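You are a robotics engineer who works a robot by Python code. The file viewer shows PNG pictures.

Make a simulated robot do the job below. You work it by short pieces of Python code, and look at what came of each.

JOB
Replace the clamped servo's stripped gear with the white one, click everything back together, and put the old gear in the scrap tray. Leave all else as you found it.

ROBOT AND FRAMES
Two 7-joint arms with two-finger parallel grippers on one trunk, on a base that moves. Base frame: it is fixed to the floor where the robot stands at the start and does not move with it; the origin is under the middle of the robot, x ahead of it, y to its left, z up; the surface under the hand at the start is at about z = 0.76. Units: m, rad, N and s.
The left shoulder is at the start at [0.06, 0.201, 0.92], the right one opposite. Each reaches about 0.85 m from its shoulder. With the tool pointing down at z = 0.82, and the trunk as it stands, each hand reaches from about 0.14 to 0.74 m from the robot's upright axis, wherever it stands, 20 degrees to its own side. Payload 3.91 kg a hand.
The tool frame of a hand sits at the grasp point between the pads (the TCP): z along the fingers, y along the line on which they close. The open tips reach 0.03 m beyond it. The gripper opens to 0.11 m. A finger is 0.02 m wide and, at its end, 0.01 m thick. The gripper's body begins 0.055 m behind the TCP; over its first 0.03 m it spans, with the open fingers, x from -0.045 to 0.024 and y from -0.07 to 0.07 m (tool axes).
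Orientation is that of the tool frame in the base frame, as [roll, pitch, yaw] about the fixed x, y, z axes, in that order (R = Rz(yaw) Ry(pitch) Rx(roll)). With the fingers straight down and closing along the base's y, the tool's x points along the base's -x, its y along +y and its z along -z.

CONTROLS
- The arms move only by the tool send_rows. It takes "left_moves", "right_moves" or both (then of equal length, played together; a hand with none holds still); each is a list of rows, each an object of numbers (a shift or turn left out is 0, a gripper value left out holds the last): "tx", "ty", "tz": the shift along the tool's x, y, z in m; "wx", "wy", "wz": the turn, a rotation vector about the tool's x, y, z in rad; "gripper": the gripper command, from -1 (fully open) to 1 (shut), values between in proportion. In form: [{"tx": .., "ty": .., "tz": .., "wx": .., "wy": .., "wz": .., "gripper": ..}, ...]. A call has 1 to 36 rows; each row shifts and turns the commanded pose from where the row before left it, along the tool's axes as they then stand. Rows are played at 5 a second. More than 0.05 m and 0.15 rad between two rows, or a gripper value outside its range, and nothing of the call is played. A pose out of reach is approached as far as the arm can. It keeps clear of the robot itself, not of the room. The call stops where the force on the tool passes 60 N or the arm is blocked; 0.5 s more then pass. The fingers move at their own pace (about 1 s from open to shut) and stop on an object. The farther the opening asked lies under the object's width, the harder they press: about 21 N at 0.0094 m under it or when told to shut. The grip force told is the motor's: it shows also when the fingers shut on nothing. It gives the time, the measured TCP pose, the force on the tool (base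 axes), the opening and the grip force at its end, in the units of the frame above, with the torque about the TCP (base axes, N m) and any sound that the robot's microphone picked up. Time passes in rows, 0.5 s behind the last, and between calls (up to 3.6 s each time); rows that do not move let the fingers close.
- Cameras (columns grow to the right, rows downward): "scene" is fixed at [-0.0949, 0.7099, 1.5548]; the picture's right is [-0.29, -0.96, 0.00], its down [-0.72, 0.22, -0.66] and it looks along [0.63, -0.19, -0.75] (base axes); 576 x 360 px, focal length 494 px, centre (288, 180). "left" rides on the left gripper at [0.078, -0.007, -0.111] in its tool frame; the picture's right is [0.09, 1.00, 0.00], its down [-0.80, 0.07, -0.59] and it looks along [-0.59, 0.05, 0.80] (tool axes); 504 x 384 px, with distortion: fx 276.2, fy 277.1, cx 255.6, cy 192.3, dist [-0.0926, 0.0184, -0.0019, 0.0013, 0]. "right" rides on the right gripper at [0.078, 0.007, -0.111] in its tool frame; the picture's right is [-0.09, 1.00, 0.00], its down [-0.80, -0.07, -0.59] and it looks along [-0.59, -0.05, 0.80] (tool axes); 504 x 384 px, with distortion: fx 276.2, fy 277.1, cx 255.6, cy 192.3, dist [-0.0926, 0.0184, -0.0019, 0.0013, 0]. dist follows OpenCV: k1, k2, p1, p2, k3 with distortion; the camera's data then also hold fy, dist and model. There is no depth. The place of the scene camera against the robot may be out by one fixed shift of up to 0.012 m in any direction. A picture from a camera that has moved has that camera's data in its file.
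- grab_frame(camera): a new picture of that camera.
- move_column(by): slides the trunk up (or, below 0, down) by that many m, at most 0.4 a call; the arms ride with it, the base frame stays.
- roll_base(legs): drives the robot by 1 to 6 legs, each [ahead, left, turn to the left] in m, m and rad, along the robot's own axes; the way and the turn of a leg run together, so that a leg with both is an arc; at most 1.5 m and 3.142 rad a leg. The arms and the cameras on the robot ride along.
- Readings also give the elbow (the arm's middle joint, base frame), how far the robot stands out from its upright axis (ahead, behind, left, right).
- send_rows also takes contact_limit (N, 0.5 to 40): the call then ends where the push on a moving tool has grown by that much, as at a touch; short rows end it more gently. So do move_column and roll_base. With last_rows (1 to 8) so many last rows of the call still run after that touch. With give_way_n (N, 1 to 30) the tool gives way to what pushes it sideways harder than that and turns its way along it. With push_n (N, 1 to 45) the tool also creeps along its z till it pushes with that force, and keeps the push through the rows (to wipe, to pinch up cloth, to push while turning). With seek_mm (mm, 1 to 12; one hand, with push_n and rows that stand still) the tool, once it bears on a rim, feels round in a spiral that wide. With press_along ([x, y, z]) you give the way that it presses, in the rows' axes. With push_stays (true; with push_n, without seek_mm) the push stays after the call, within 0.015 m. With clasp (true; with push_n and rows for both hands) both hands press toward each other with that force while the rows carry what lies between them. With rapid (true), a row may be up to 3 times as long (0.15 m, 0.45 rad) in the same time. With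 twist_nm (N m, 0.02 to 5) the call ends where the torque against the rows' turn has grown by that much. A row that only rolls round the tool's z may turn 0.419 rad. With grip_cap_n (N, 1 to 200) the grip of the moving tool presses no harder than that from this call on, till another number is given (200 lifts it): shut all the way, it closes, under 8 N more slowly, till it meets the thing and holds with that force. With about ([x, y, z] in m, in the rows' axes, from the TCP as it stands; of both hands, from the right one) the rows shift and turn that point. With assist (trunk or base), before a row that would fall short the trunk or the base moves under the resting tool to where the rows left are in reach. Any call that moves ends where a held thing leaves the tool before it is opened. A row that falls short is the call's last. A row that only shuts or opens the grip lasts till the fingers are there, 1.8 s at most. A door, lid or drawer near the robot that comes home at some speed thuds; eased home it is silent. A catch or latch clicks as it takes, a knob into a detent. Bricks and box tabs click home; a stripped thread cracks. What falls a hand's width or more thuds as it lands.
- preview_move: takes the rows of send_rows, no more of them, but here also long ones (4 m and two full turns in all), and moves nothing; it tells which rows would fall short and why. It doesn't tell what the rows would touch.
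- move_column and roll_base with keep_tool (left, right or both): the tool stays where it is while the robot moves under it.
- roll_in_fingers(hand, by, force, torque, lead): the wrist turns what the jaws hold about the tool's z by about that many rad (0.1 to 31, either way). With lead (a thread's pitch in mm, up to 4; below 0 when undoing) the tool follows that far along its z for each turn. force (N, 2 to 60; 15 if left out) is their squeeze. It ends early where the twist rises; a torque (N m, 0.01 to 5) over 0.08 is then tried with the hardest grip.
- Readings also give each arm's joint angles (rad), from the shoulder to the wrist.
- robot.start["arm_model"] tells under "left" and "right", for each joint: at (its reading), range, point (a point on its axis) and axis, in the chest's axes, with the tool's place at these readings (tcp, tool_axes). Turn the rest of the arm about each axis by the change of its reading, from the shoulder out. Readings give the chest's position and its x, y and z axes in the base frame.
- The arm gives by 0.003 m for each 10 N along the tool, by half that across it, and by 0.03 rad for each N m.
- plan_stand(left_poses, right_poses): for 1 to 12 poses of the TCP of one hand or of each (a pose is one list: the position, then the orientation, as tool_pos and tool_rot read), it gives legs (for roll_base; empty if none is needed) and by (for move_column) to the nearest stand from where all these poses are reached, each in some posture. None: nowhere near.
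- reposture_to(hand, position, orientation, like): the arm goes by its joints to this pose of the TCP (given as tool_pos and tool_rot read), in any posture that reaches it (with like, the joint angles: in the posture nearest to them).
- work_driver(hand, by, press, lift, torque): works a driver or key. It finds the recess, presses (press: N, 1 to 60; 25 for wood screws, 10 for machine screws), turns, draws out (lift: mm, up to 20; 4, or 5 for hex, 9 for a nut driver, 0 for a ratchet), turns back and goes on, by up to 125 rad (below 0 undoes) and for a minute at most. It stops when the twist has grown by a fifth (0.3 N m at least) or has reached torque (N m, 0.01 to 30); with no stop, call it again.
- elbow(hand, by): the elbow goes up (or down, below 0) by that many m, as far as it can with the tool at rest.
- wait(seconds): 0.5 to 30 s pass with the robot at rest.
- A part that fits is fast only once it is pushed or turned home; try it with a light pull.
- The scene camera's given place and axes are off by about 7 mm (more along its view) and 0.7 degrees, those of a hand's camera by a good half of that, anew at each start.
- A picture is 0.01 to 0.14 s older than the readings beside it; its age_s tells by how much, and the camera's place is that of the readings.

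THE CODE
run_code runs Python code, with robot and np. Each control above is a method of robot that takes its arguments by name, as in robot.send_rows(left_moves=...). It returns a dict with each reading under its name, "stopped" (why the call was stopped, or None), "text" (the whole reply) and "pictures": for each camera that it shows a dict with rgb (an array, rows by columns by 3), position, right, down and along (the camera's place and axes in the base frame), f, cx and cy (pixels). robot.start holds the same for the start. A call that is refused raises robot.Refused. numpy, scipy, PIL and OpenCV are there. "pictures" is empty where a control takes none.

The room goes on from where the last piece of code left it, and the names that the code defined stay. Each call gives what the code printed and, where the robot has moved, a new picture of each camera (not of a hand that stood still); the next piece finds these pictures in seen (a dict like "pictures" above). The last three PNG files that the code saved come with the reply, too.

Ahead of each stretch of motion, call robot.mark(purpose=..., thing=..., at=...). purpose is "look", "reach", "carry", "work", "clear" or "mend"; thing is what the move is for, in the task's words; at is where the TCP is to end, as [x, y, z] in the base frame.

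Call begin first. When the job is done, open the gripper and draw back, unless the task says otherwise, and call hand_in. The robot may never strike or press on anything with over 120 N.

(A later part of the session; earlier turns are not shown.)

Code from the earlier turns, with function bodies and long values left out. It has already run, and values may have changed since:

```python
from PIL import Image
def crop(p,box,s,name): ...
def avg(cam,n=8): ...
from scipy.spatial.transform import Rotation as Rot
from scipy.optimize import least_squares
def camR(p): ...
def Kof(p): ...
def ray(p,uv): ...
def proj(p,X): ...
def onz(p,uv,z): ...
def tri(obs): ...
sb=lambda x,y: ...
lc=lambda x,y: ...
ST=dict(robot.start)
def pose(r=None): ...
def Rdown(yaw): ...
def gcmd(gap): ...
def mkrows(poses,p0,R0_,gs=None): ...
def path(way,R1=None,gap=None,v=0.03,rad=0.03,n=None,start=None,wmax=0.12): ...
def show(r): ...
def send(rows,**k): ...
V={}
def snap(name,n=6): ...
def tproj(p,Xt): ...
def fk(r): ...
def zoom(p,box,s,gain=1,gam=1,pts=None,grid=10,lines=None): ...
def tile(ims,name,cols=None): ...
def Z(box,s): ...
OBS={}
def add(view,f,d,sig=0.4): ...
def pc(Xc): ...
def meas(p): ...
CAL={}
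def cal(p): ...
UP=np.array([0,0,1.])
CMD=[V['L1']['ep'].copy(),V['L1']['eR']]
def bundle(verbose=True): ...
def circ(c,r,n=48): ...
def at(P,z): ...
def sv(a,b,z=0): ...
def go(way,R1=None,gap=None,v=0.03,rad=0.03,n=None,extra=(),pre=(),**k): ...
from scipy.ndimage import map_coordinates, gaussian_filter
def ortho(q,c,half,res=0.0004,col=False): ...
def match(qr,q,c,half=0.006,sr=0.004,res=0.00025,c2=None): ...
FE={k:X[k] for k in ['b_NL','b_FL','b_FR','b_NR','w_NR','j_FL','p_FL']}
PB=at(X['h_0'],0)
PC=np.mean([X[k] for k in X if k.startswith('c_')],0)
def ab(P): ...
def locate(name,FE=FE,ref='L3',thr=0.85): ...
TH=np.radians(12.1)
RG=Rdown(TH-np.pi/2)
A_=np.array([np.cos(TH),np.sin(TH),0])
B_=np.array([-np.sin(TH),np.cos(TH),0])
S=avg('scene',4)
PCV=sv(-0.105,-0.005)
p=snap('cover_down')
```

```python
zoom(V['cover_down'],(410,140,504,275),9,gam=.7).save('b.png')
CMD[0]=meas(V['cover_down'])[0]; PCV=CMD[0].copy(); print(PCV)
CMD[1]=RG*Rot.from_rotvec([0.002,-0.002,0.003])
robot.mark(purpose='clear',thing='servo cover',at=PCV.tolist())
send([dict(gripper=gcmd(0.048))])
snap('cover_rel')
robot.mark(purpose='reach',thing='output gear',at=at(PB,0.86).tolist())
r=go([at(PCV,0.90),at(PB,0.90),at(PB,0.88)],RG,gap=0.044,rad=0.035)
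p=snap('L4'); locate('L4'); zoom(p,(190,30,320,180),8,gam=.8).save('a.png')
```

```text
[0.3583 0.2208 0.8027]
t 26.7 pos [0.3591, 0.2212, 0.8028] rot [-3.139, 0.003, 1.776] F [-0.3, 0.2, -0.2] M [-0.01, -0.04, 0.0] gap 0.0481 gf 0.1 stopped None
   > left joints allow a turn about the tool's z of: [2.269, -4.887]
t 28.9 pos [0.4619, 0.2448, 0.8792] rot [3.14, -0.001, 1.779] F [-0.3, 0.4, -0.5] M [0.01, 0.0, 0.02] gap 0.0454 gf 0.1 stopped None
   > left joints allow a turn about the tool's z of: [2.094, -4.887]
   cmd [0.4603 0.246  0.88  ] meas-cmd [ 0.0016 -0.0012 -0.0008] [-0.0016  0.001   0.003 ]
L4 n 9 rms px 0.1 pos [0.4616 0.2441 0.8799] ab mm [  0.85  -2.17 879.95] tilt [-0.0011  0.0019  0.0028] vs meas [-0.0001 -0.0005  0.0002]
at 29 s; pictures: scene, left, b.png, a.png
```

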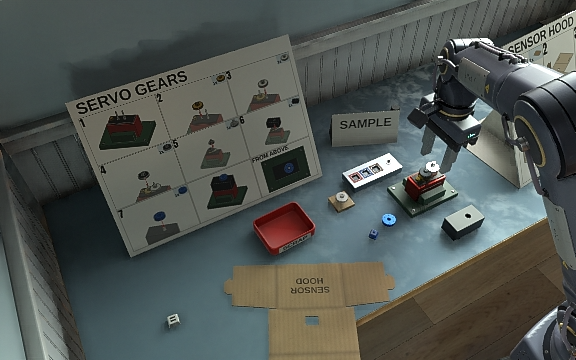

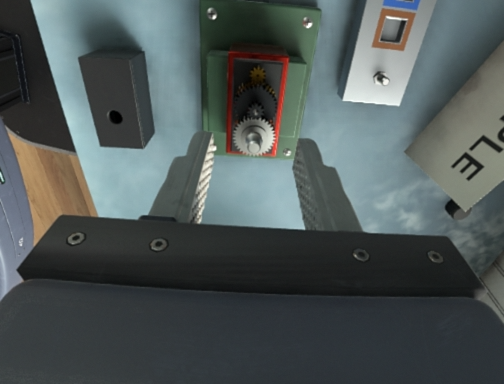

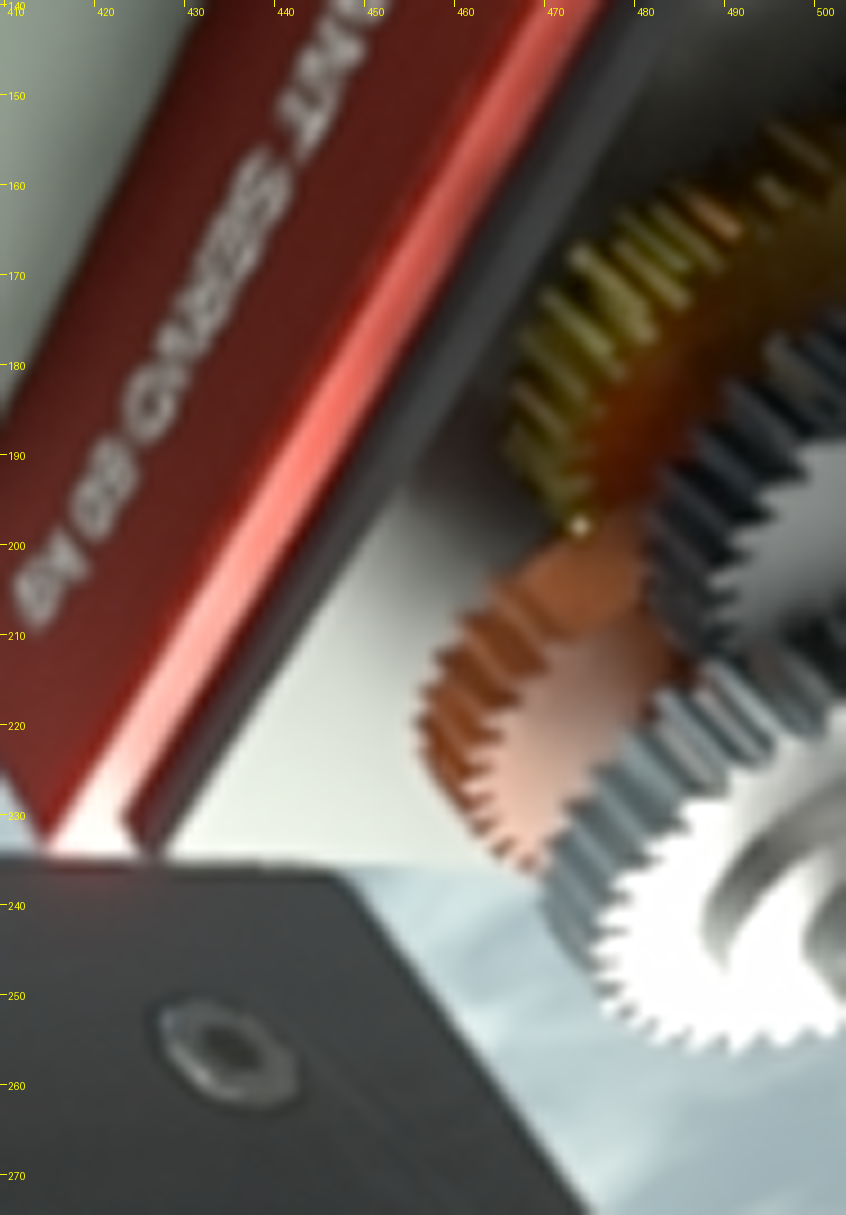

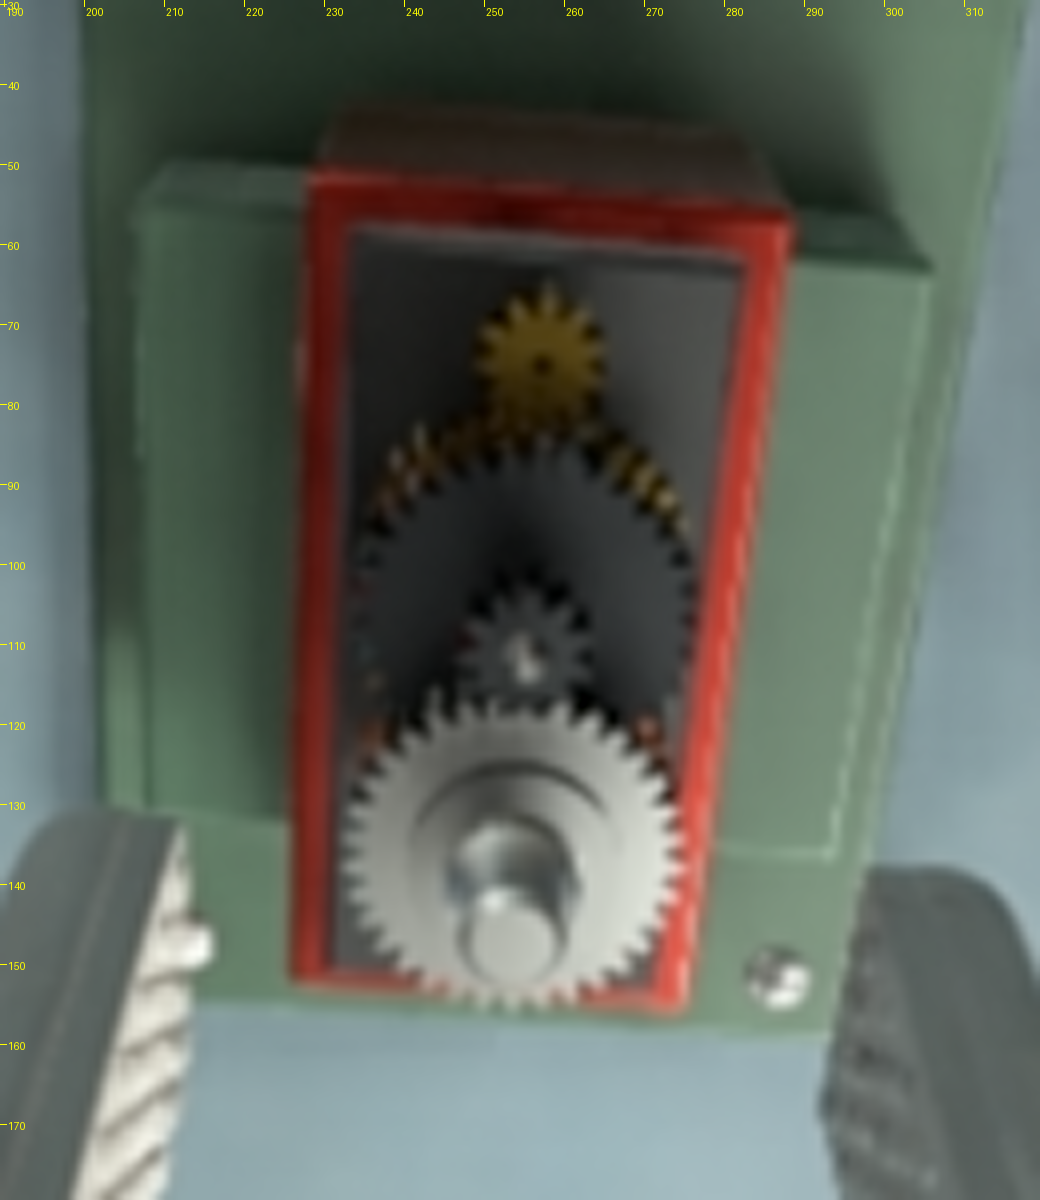

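```python
add('cover_down',Z((150,0),4),dict(b_NL=(1076,175),b_NR=(831,837),p_NR=(778,866),j_NL=(1074,430),s_NL=(1335,451),s_NR=(1058,939)),0.7)
add('L4',Z((190,30),8),dict(s_NL=(307,171),s_FL=(795,212),s_NR=(290,982),s_FR=(686,1012),j_FL=(936,272),j_NL=(133,208),b_FR=(778,977)))
q=cal('L4')
for k in ['b_NL','b_FL','w_NR','p_FL']: OBS[('L4',k)]=(match(cal('L3'),q,FE[k])[0],0.3)
q=cal('cover_grip')
for k in ['b_NL','b_FL','w_NR','p_FL','j_FL']: OBS[('cover_grip',k)]=(match(cal('L3'),q,FE[k])[0],0.3)
add('cover_grip',Z((170,0),5),dict(c_NL=(247,503),c_FL=(651,537),c_NR=(245,1079),c_FR=(551,1101)),0.5)
uvFE={k:proj(cal('L3'),FE[k])[0] for k in FE}
bundle()
X=CAL['X'];q3=cal('L3')
for k in FE: FE[k]=onz(q3,uvFE[k],X[k][2] if k in X else X['p_FL'][2] if k=='p_NL' else X['w_NR'][2])
PB=at(X['h_0'],0); PC=np.mean([X[k] for k in X if k.startswith('c_')],0)
for k in X: print(k,(ab(X[k])*1000).round(1),end='; ')
def onb(q,uv,b): # point on the ray with the given b coordinate
    o,d=ray(q,uv); return o+d*(b-(o-PB)@B_)/(d@B_)
q=cal('L4');f=Z((190,30),8)
print('shaft top',ab(onb(q,f(511,942),0)),'wheel far edge',ab(onb(q,f(513,1012),-0.0133)),'pinA top',ab(onb(q,f(526,668),0.0168)),'dark near edge',ab(onb(q,f(530,433),0.0301)))
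qd=cal('cover_down')
L=[(0,0.8365),(0,0.8325),(0.0168,0.831),(0.0168,0.827),(0,0.825),(0,0.821),(0.0168,0.819),(0.0168,0.815)]
zoom(qd,(410,140,504,275),9,gam=.7,lines=[proj(qd,circ(sv(0,b,z),0.0133)) for b,z in L]).save('b.png')
zoom(q,(190,30,320,180),8,gam=.8,lines=[proj(q,circ(sv(0,b,z),0.0133)) for b,z in [L[0],L[2]]]).save('a.png')
```

```text
rms 0.583491947240292 max 3.346598794254163 cam [-0.0029  0.0009  0.002  -0.0098  0.0016  0.0069] sd [0.0005 0.0004 0.0012 0.002  0.0024 0.0018] fg [-0.0002  0.0006 -0.0002]
L0 [0.4277 0.4444 0.9783] [ 0.0005 -0.      0.0007 -0.0001 -0.0007  0.0003]
L1 [0.4464 0.2894 0.9559] [ 0.0004 -0.0002 -0.0002  0.     -0.0002  0.0005]
L2 [0.4615 0.247  0.8916] [-0.001  -0.0003 -0.0003 -0.0002  0.0002  0.0007]
L3 [0.4593 0.2536 0.8831] [-0.      0.0004 -0.0001 -0.0007  0.0006 -0.0006]
L4 [0.4616 0.2442 0.8797] [-0.0001 -0.0004 -0.0001 -0.0002  0.0002 -0.0003]
cover_down [0.3581 0.2206 0.8031] [-0.0002 -0.0002  0.0003  0.     -0.0002  0.0005]
cover_grip [0.459  0.2546 0.8551] [ 0.0003 -0.0003 -0.0003  0.0003 -0.0003 -0.0004]
horn_grip [0.4602 0.2472 0.88  ] [-0.0001  0.0006  0.0002  0.0012 -0.0002 -0.0011]
horn_up [0.4595 0.2454 0.9008] [ 0.0001  0.0005 -0.0001 -0.      0.      0.0001]
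b_FL [0.4804 0.3103 0.7723] [0.0005 0.0005 0.0016]
b_FR [0.5018 0.2111 0.7723] [0.0006 0.0008 0.0016]
b_NL [0.4162 0.2967 0.7723] [0.0003 0.0005 0.0016]
b_NR [0.4377 0.1973 0.7723] [0.0005 0.0008 0.0016]
c_FL [0.4695 0.291  0.8436] [0.0004 0.0005 0.0015]
c_FR [0.4838 0.2246 0.8436] [0.0005 0.0008 0.0015]
c_NL [0.4342 0.2837 0.8436] [0.0003 0.0005 0.0015]
c_NR [0.4482 0.2172 0.8436] [0.0004 0.0008 0.0015]
h_0 [0.4603 0.2463 0.8556] [0.0004 0.0007 0.0016]
h_1 [0.4583 0.2556 0.8556] [0.0004 0.0007 0.0016]
h_2 [0.4674 0.2527 0.8556] [0.0004 0.0007 0.0016]
h_3 [0.4694 0.2434 0.8556] [0.0004 0.0008 0.0016]
h_4 [0.4623 0.2371 0.8556] [0.0004 0.0008 0.0016]
h_5 [0.4532 0.2399 0.8556] [0.0004 0.0008 0.0016]
h_6 [0.4513 0.2493 0.8556] [0.0004 0.0007 0.0016]
j_FL [0.4857 0.2874 0.7917] [0.0005 0.0005 0.0015]
j_NL [0.4207 0.2737 0.7917] [0.0004 0.0005 0.0015]
p_FL [0.487  0.3198 0.7724] [0.0005 0.0005 0.0017]
p_FR [0.5114 0.2054 0.7724] [0.0007 0.0009 0.0017]
p_NR [0.4308 0.1887 0.7724] [0.0005 0.001  0.0017]
s_FL [0.4688 0.291  0.8116] [0.0004 0.0005 0.0015]
s_FR [0.4839 0.2245 0.8116] [0.0005 0.0008 0.0015]
s_NL [0.4342 0.2834 0.8116] [0.0003 0.0005 0.0015]
s_NR [0.4484 0.2172 0.8116] [0.0004 0.0007 0.0015]
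w_NR [0.5257 0.2687 0.7784] [0.0007 0.0007 0.0018]
w_b1 [0.5179 0.3589 0.7784] [0.0008 0.0006 0.0018]
w_b2 [0.5414 0.3641 0.7784] [0.0009 0.0006 0.0018]
w_b3 [0.5467 0.3403 0.7784] [0.0009 0.0006 0.0018]
w_b4 [0.523  0.3355 0.7784] [0.0008 0.0006 0.0018]
w_r2 [0.5362 0.3895 0.7784] [0.0009 0.0006 0.0018]
w_r3 [0.5412 0.3658 0.7784] [0.0009 0.0006 0.0018]
w_r4 [0.5175 0.3606 0.7784] [0.0008 0.0006 0.0018]
b_FL [ 33.1  58.3 772.3]; b_FR [ 33.2 -43.2 772.3]; b_NL [-32.5  58.5 772.3]; b_NR [-32.4 -43.2 772.3]; c_FL [ 18.4  41.8 843.6]; c_FR [ 18.4 -26.2 843.6]; c_NL [-17.7  42.  843.6]; c_NR [-17.9 -25.9 843.6]; h_0 [  0.    0.  855.6]; h_1 [  0.    9.5 855.6]; h_2 [  8.3   4.7 855.6]; h_3 [  8.3  -4.8 855.6]; h_4 [  0.1  -9.4 855.6]; h_5 [ -8.3  -4.8 855.6]; h_6 [ -8.2   4.8 855.6]; j_FL [ 33.5  34.8 791.7]; j_NL [-33.   35.1 791.7]; p_FL [ 41.5  66.2 772.4]; p_FR [ 41.4 -50.7 772.4]; p_NR [-40.9 -50.2 772.4]; s_FL [ 17.7  41.9 811.6]; s_FR [ 18.5 -26.2 811.6]; s_NL [-17.7  41.7 811.6]; s_NR [-17.7 -25.9 811.6]; w_NR [ 68.7   8.2 778.4]; w_b1 [ 79.9  98.  778.4]; w_b2 [104.   98.2 778.4]; w_b3 [104.2  73.8 778.4]; w_b4 [ 80.   74.1 778.4]; w_r2 [104.2 124.1 778.4]; w_r3 [104.2  99.9 778.4]; w_r4 [ 79.9  99.7 778.4]; shaft top [0.0004 0.     0.8504] wheel far edge [ 0.0016 -0.0133  0.8367] pinA top [0.0002 0.0168 0.8423] dark near edge [-0.0006  0.0301  0.8332]
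at 29 s; pictures: b.png, a.png
```

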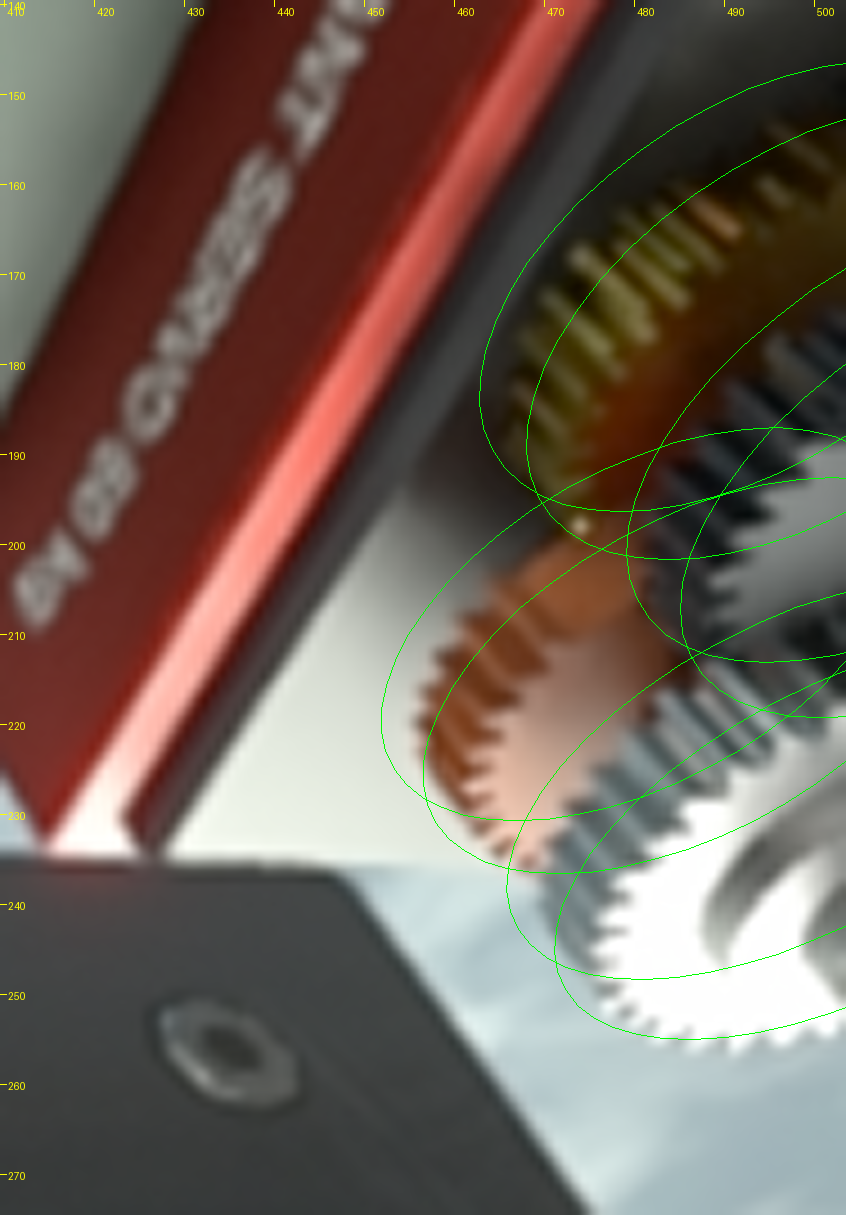

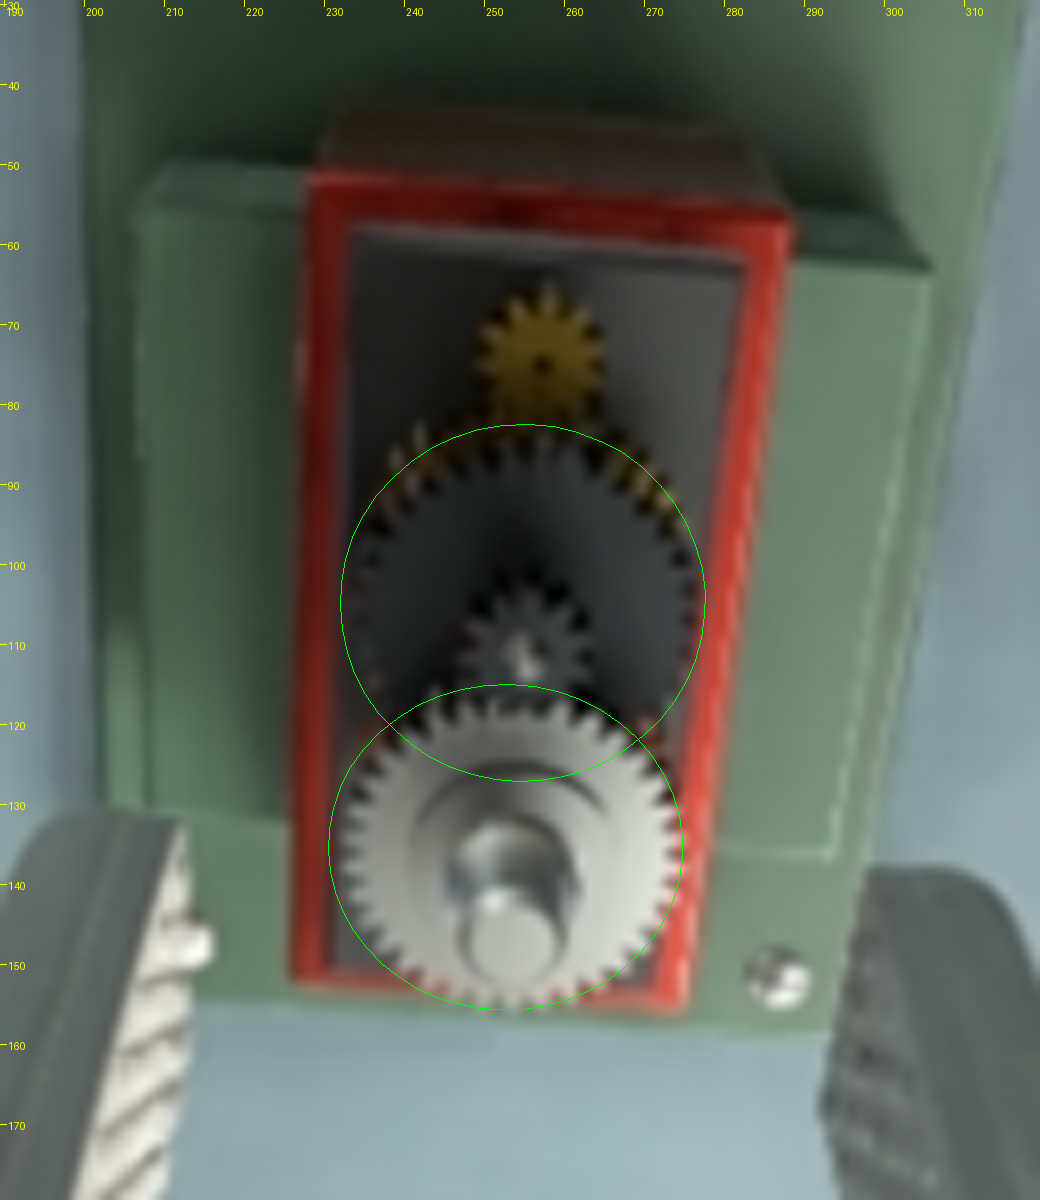

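```python
PB=PB+0.0003*A_; PA=sv(0,0.016)
L=[(0,0.838),(0,0.834),(0.016,0.8325),(0.016,0.8285),(0,0.827),(0,0.823),(0.016,0.8215),(0.016,0.8175)]
def arc(c,r,t0,t1): 
    t=np.radians(np.linspace(t0,t1,30)); return c+r*(np.cos(t)[:,None]*A_+np.sin(t)[:,None]*B_)
i1=zoom(qd,(440,140,504,275),8,gam=.7,lines=[proj(qd,arc(sv(0,b,z),0.0127,100,300 if b==0 else 220)) for b,z in L])
i2=zoom(q,(215,45,295,180),8,gam=.8,lines=[proj(q,circ(sv(0,b,z),0.0127)) for b,z in [L[0],L[2]]])
tile([i1,i2],'a.png')
def ring(q,c,r,n=720):
    t=np.arange(n)*2*np.pi/n; uv=proj(q,c+r*(np.cos(t)[:,None]*A_+np.sin(t)[:,None]*B_))
    return t,map_coordinates(q['rgbf'].mean(2),[uv[:,1],uv[:,0]],order=3)
def spec(q,c,r,lo,hi):
    t,s=ring(q,c,r);Fq=np.fft.rfft(s)/len(s);k=np.argsort(-abs(Fq[lo:hi]))[:3]+lo
    return [(int(n),round(abs(Fq[n]),1),round(np.degrees(-np.angle(Fq[n])/n),2)) for n in k]
print('out',spec(q,sv(0,0,0.838),0.012,20,60));print('dark',spec(q,sv(0,0.016,0.8325),0.012,20,60));print('darkpin',spec(q,sv(0,0.016,0.8385),0.004,7,20))
qh=cal('horn_down');fz=Z((380,10),10)
PW,e=tri([(qh,fz(840,707)),(cal('L0'),(927/4-.5,500/4-.5))]);print(PW,e)
print(tri([(qh,fz(88,950)),(cal('L0'),(855/4-.5,424/4-.5))]),tri([(qh,fz(773,1035)),(cal('L0'),(881/4-.5,548/4-.5))]),tri([(qh,fz(1162,222)),(cal('L0'),(1004/4-.5,529/4-.5))]))
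def oim(q,c,half,res=0.00005,gam=.8): return Image.fromarray((255*np.clip(ortho(q,c,half,res,True)/255,0,1)**gam).astype(np.uint8))
tile([oim(q,sv(0,0,0.838),0.017),oim(qh,PW-UP*0.0055,0.017)],'b.png')
```

```text
out [(33, np.float64(11.2), np.float64(1.63)), (34, np.float64(7.6), np.float64(2.63)), (32, np.float64(3.9), np.float64(5.07))]
dark [(33, np.float64(1.9), np.float64(1.09)), (27, np.float64(1.8), np.float64(2.7)), (32, np.float64(1.6), np.float64(-0.06))]
darkpin [(10, np.float64(4.0), np.float64(-15.08)), (11, np.float64(3.7), np.float64(-14.03)), (9, np.float64(3.1), np.float64(-10.51))]
[0.4835 0.4228 0.7863] [0.0005, 0.0005]
(array([0.4718, 0.3986, 0.7611]), [0.0001, 0.0001]) (array([0.5119, 0.407 , 0.7616]), [0.0002, 0.0002]) (array([0.5004, 0.4462, 0.7652]), [0.0005, 0.0005])
at 29 s; pictures: a.png, b.png
```

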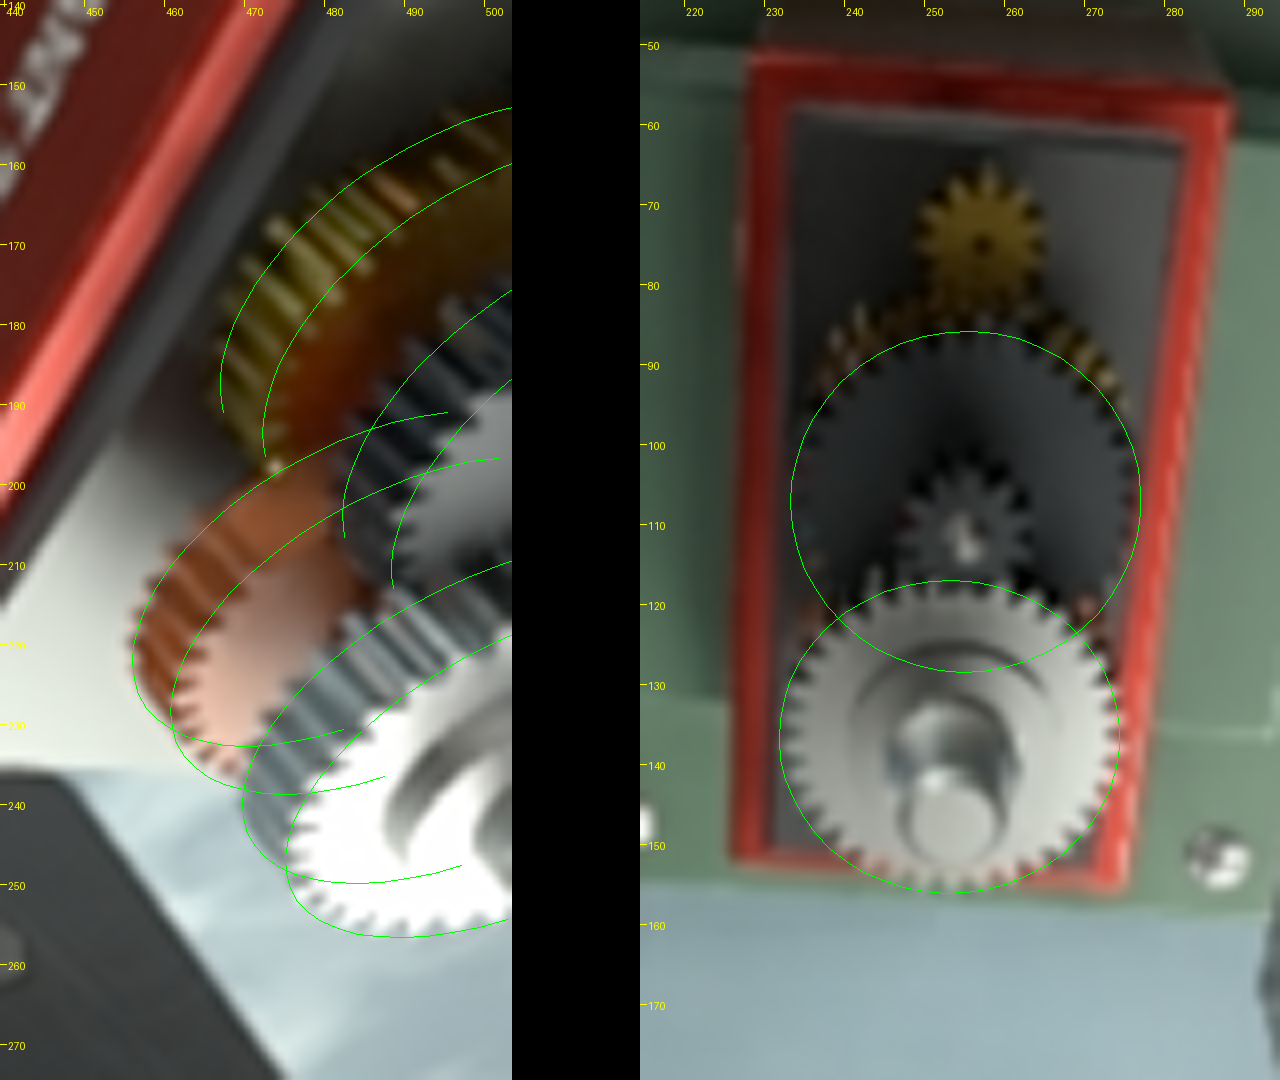

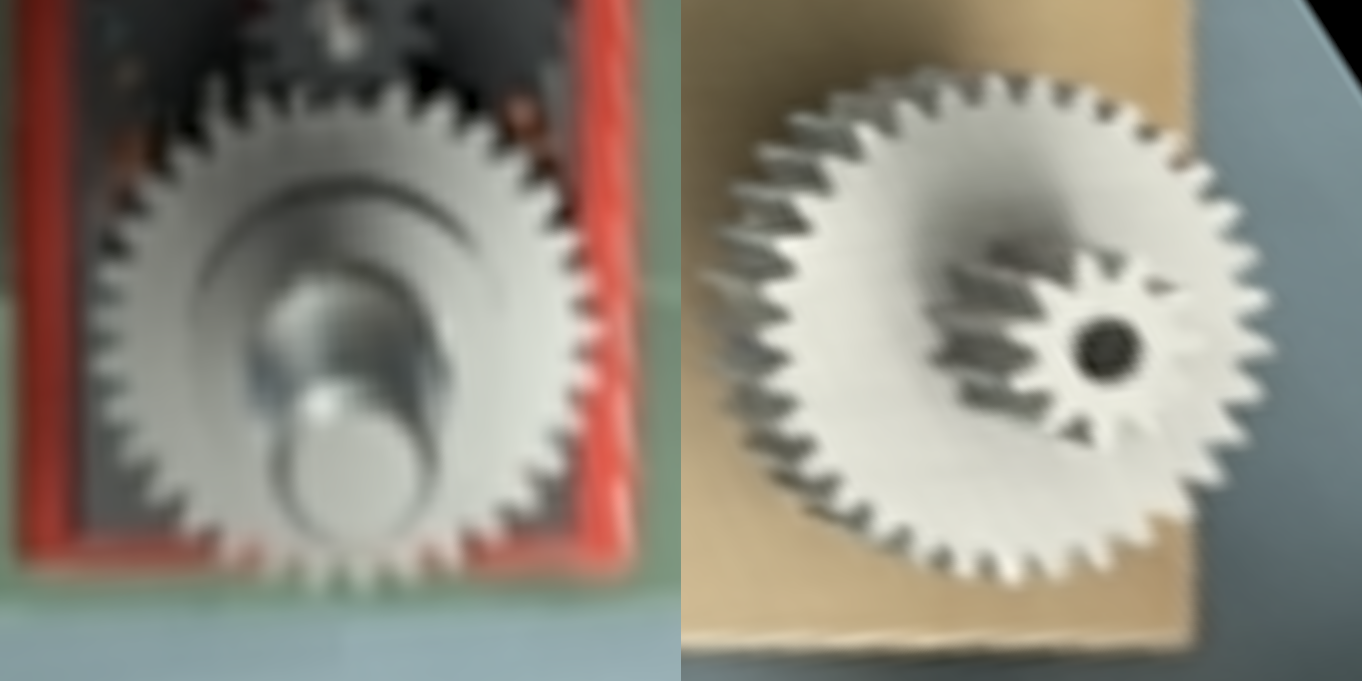

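```python
CMD[:]=[V['L4']['ep'].copy(),RG*Rot.from_rotvec([-0.0005,0.001,0.002])]
robot.mark(purpose='reach',thing='output gear',at=at(PB,0.8636).tolist())
r=go([at(PB,0.8636)],RG,gap=0.034,n=4)
p=snap('out_pre'); e,_=locate('out_pre'); zoom(p,(190,50,320,200),7,gam=.8).save('a.png')
```

```text
t 30.2 pos [0.4608, 0.2462, 0.8637] rot [-3.141, -0.001, 1.787] F [-0.1, 0.8, -0.2] M [-0.06, 0.0, 0.01] gap 0.0341 gf 0.1 stopped None
   > left joints allow a turn about the tool's z of: [2.094, -4.887]
   cmd [0.4606 0.2464 0.8636] meas-cmd [ 0.0002 -0.0002  0.0001] [ 0.0006  0.001  -0.005 ]
out_pre n 8 rms px 0.1 pos [0.4602 0.2476 0.8639] ab mm [ -0.09   1.31 863.91] tilt [ 0.0017  0.002  -0.0061] vs meas [-0.0004 -0.      0.0004]
at 30 s; pictures: scene, left, a.png
```

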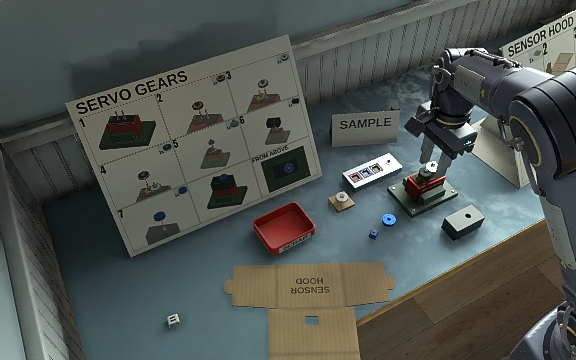

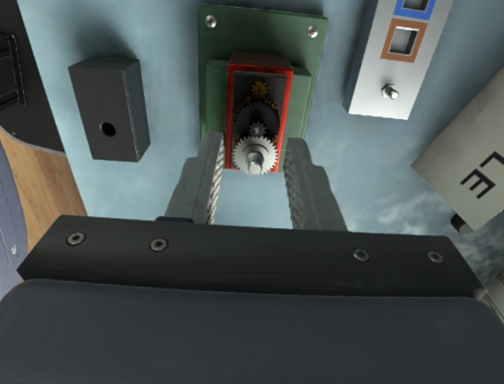

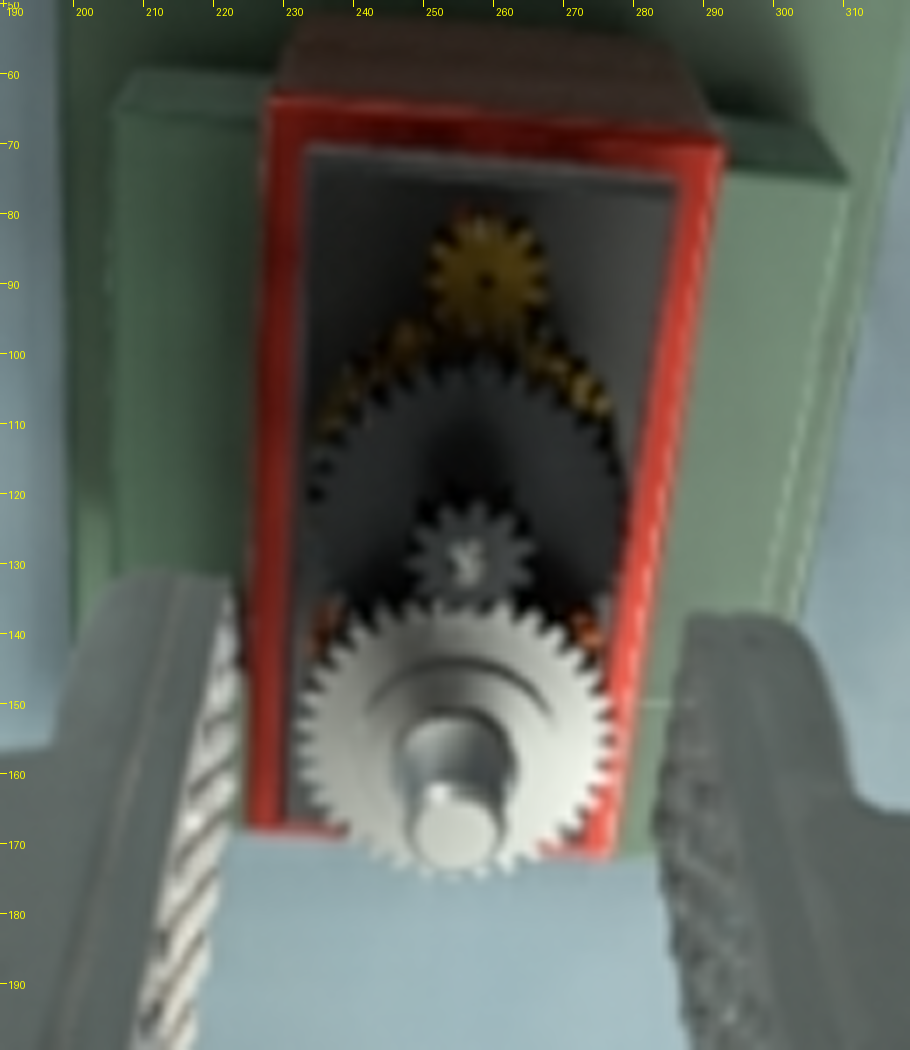

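```python
send([dict(gripper=1.0)])
p=snap('out_grip'); locate('out_grip')
assert 0.020<ST['left_finger_gap']<0.026
robot.mark(purpose='work',thing='output gear',at=at(PB,0.884).tolist())
r=go([at(PB,0.884)],n=7,contact_limit=20)
p=snap('out_up'); locate('out_up'); tile([zoom(V[n],(200,40,310,200),6,gam=.8) for n in ['out_grip','out_up']],'a.png')
S=avg('scene',4); zoom(S,(380,120,480,230),9).save('b.png')
```

```text
t 30.9 pos [0.4606, 0.2463, 0.8638] rot [3.136, 0.004, 1.789] F [1.4, -1.0, -1.3] M [0.02, -0.02, -0.01] gap 0.0217 gf 20.5 stopped None
   > left joints allow a turn about the tool's z of: [2.094, -4.887]
out_grip n 8 rms px 0.1 pos [0.46   0.2478 0.8641] ab mm [ -0.23   1.52 864.14] tilt [-0.0053 -0.0037 -0.0067] vs meas [-0.0006  0.0007  0.0002]
t 32.8 pos [0.4606, 0.248, 0.8841] rot [3.136, 0.005, 1.784] F [-1.0, 1.0, -1.0] M [-0.03, 0.01, -0.01] gap 0.0217 gf 20.9 stopped None
   > left joints allow a turn about the tool's z of: [2.094, -4.887]
   cmd [0.4606 0.2464 0.884 ] meas-cmd [0.     0.0016 0.0001] [-0.0056 -0.005  -0.002 ]
out_up n 8 rms px 0.07 pos [0.4597 0.2475 0.8843] ab mm [ -0.58   1.26 884.27] tilt [-0.0062 -0.0038 -0.0053] vs meas [-0.0008  0.      0.0004]
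at 33 s; pictures: scene, left, a.png, b.png
```

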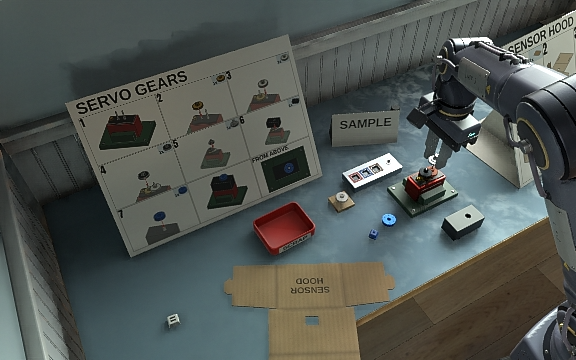

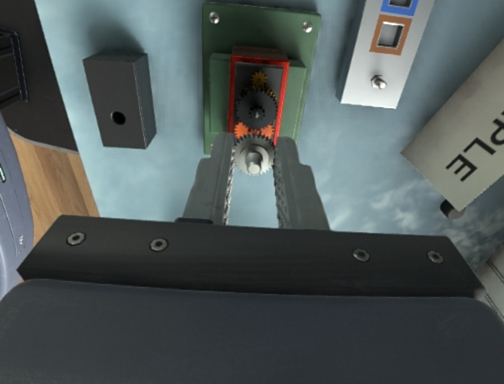

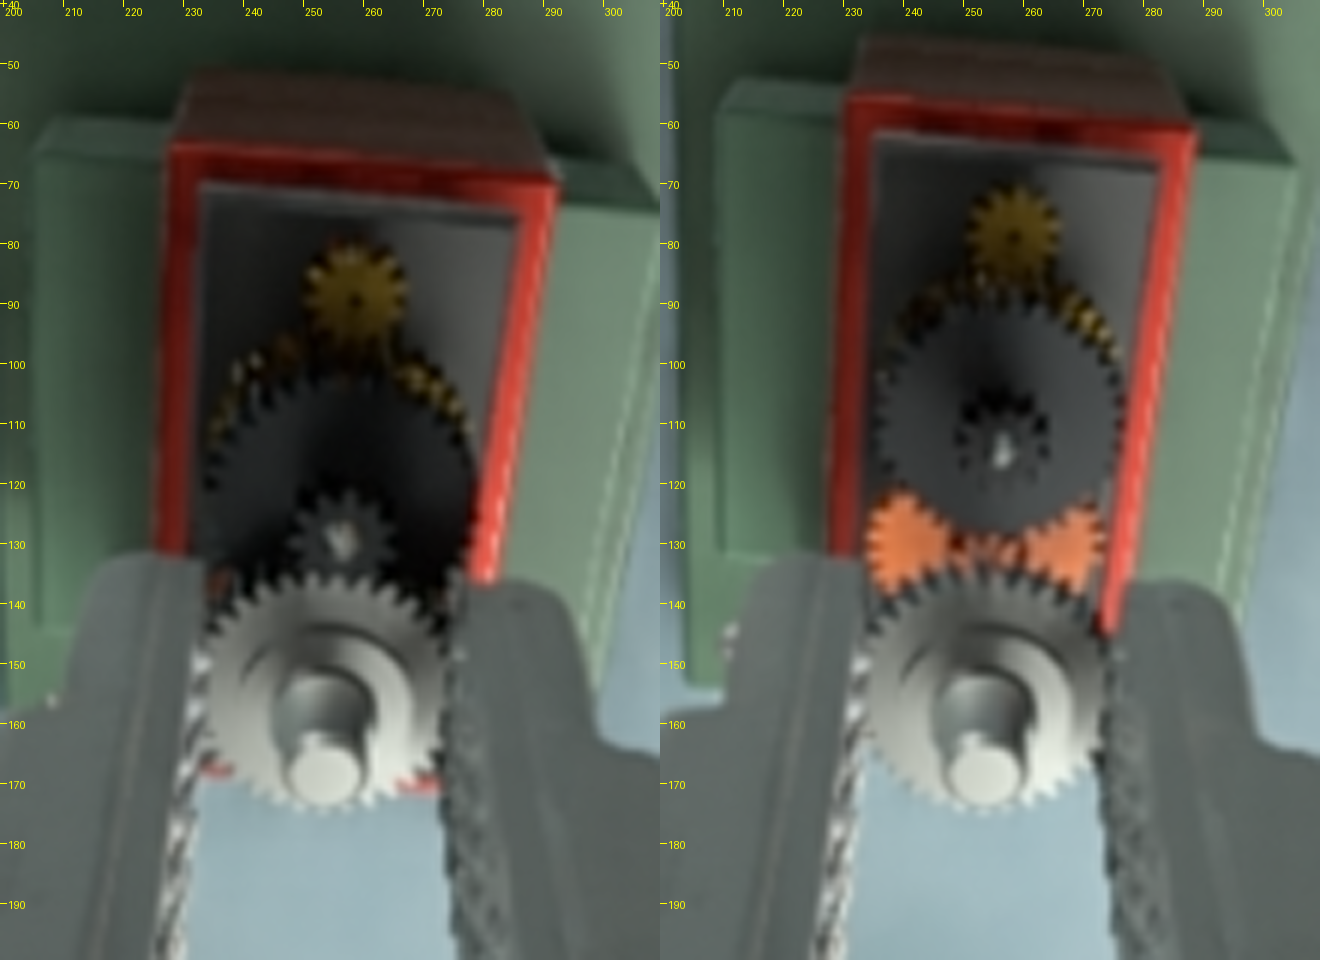

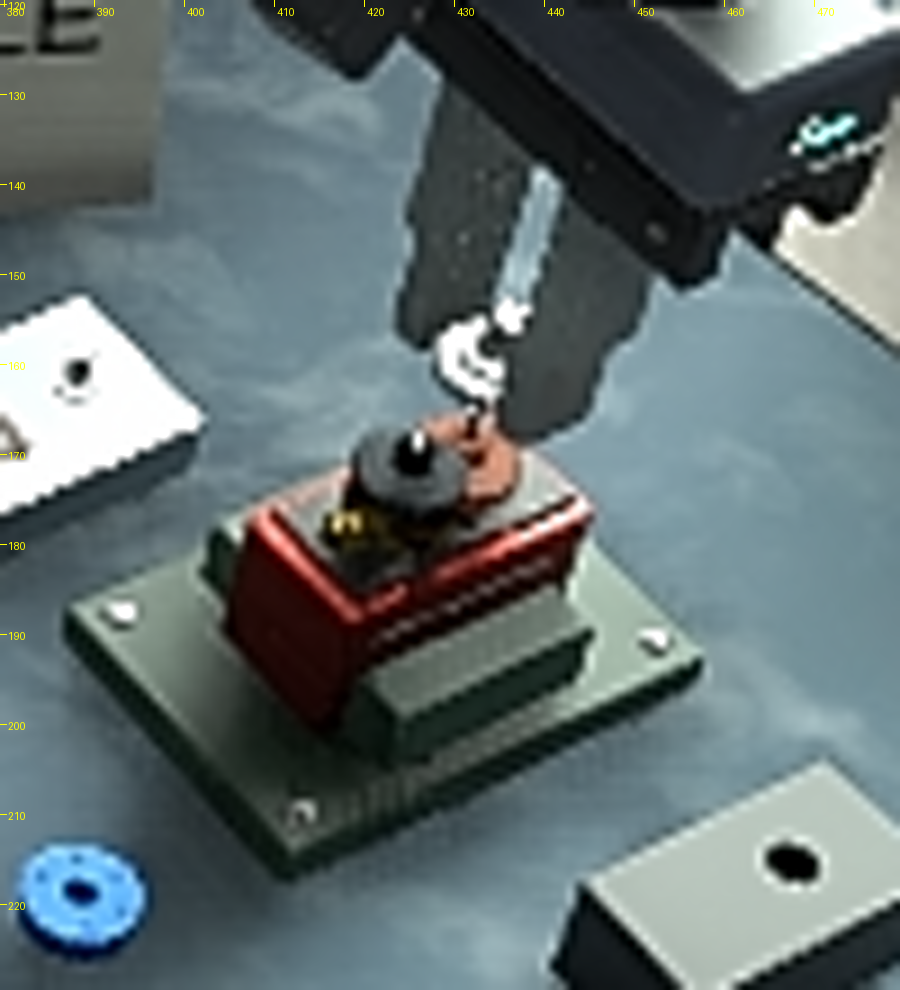

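```python
PO=sv(-0.095,0.062)
robot.mark(purpose='carry',thing='output gear',at=at(PO,0.79).tolist())
CMD[1]=RG*Rot.from_rotvec([-0.002,-0.001,-0.002])
r=go([at(PO,0.889),at(PO,0.797)],RG,rad=0.05)
r=go([at(PO,0.785)],n=8,contact_limit=2.5)
p=snap('out_down'); zoom(p,(150,0,504,240),4).save('a.png')
```

```text
t 35.0 pos [0.3532, 0.2883, 0.7973] rot [-3.141, -0.002, 1.785] F [0.6, -0.3, -0.1] M [0.02, 0.0, -0.02] gap 0.0217 gf 21.2 stopped None
   > left joints allow a turn about the tool's z of: [1.92, -5.236]
   cmd [0.3547 0.2871 0.797 ] meas-cmd [-0.0015  0.0012  0.0003] [ 0.0006  0.002  -0.003 ]
t 36.8 pos [0.3522, 0.2877, 0.7901] rot [-3.141, -0.002, 1.785] F [-0.6, 1.3, -0.3] M [0.02, 0.04, 0.02] gap 0.0217 gf 20.5 stopped stopped in row 6 (left hand): the force on the tool changed by as much as was asked; the commanded pose now lies on the row's line, as far along as the tool got
   > left joints allow a turn about the tool's z of: [1.92, -5.236]
   > stopped in row 6 (left hand): the force on the tool changed by as much as was asked; the commanded pose now lies on the row's line, as far along as the tool got
   cmd [0.3547 0.2871 0.7901] meas-cmd [-0.0025  0.0006  0.    ] [ 0.0006  0.002  -0.003 ]
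at 37 s; pictures: scene, left, a.png
```

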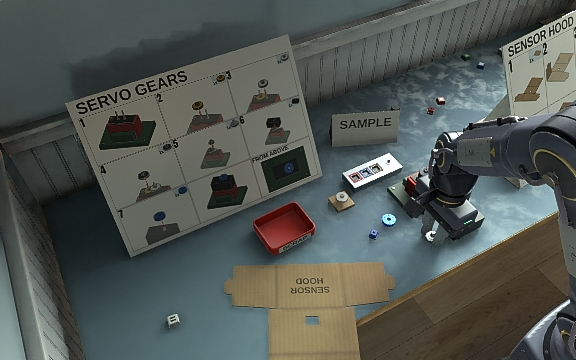

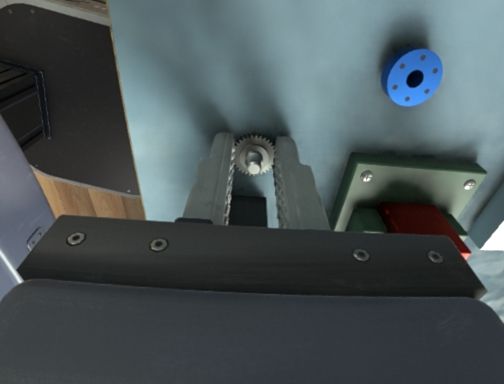

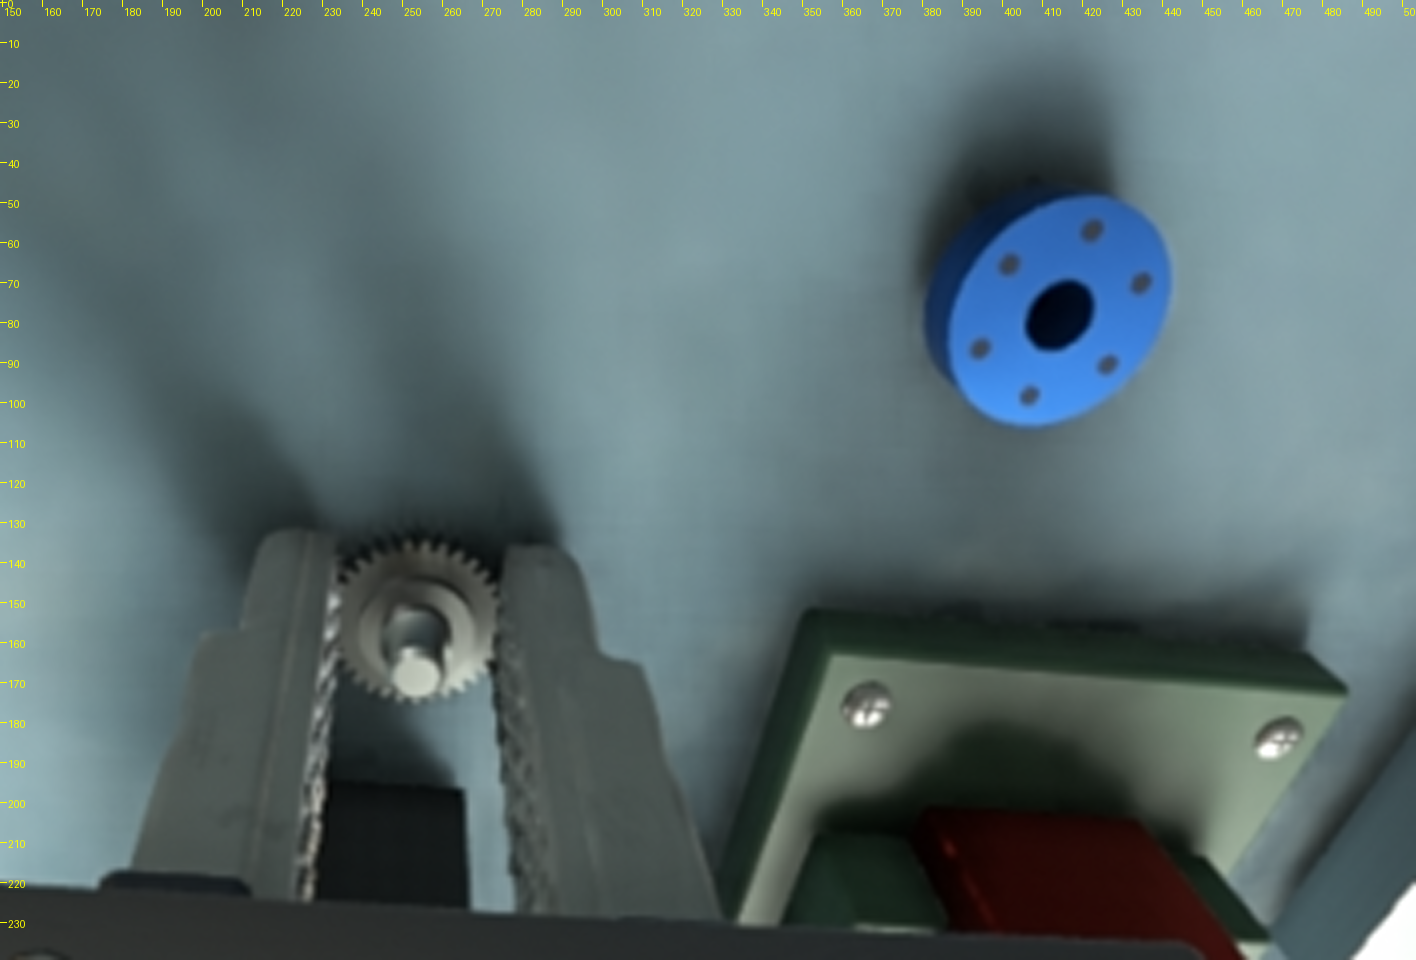

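```python
def blend(e,eR=None,g=0.6):
    CMD[0]=CMD[0]+g*(e-CMD[0])
    if eR is not None: CMD[1]=CMD[1]*Rot.from_rotvec(0.4*(CMD[1].inv()*eR).as_rotvec())
PO=meas(V['out_down'])[0]; blend(*meas(V['out_down'])); print(PO)
robot.mark(purpose='clear',thing='output gear',at=PO.tolist())
send([dict(gripper=gcmd(0.034))]); snap('out_rel')
PA=sv(0,0.0162)
robot.mark(purpose='reach',thing='dark gear',at=at(PA,0.8585).tolist())
r=go([at(CMD[0],0.892),at(PA,0.892),at(PA,0.873)],RG,rad=0.035)
p=snap('L5'); locate('L5'); tile([zoom(V['out_rel'],(200,110,310,200),6,gam=.8),zoom(p,(210,70,310,200),8,gam=.8)],'a.png')
```

```text
[0.3519 0.2882 0.7902]
t 37.7 pos [0.3529, 0.2893, 0.791] rot [-3.14, -0.002, 1.785] F [0.6, 0.0, -0.3] M [0.06, 0.04, 0.04] gap 0.034 gf 0.0 stopped None
   > left joints allow a turn about the tool's z of: [1.92, -5.236]
t 40.1 pos [0.4582, 0.2612, 0.8749] rot [-3.139, -0.001, 1.776] F [-1.6, -0.6, 0.1] M [-0.03, 0.03, 0.0] gap 0.034 gf 0.0 stopped None
   > left joints allow a turn about the tool's z of: [2.094, -4.887]
   cmd [0.4572 0.2622 0.873 ] meas-cmd [ 0.001  -0.001   0.0019] [0.0026 0.001  0.006 ]
L5 n 9 rms px 0.15 pos [0.458  0.2609 0.8747] ab mm [  0.51  14.77 874.67] tilt [0.0027 0.0001 0.0027] vs meas [ 0.0003 -0.0003  0.0001]
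at 40 s; pictures: scene, left, a.png
```

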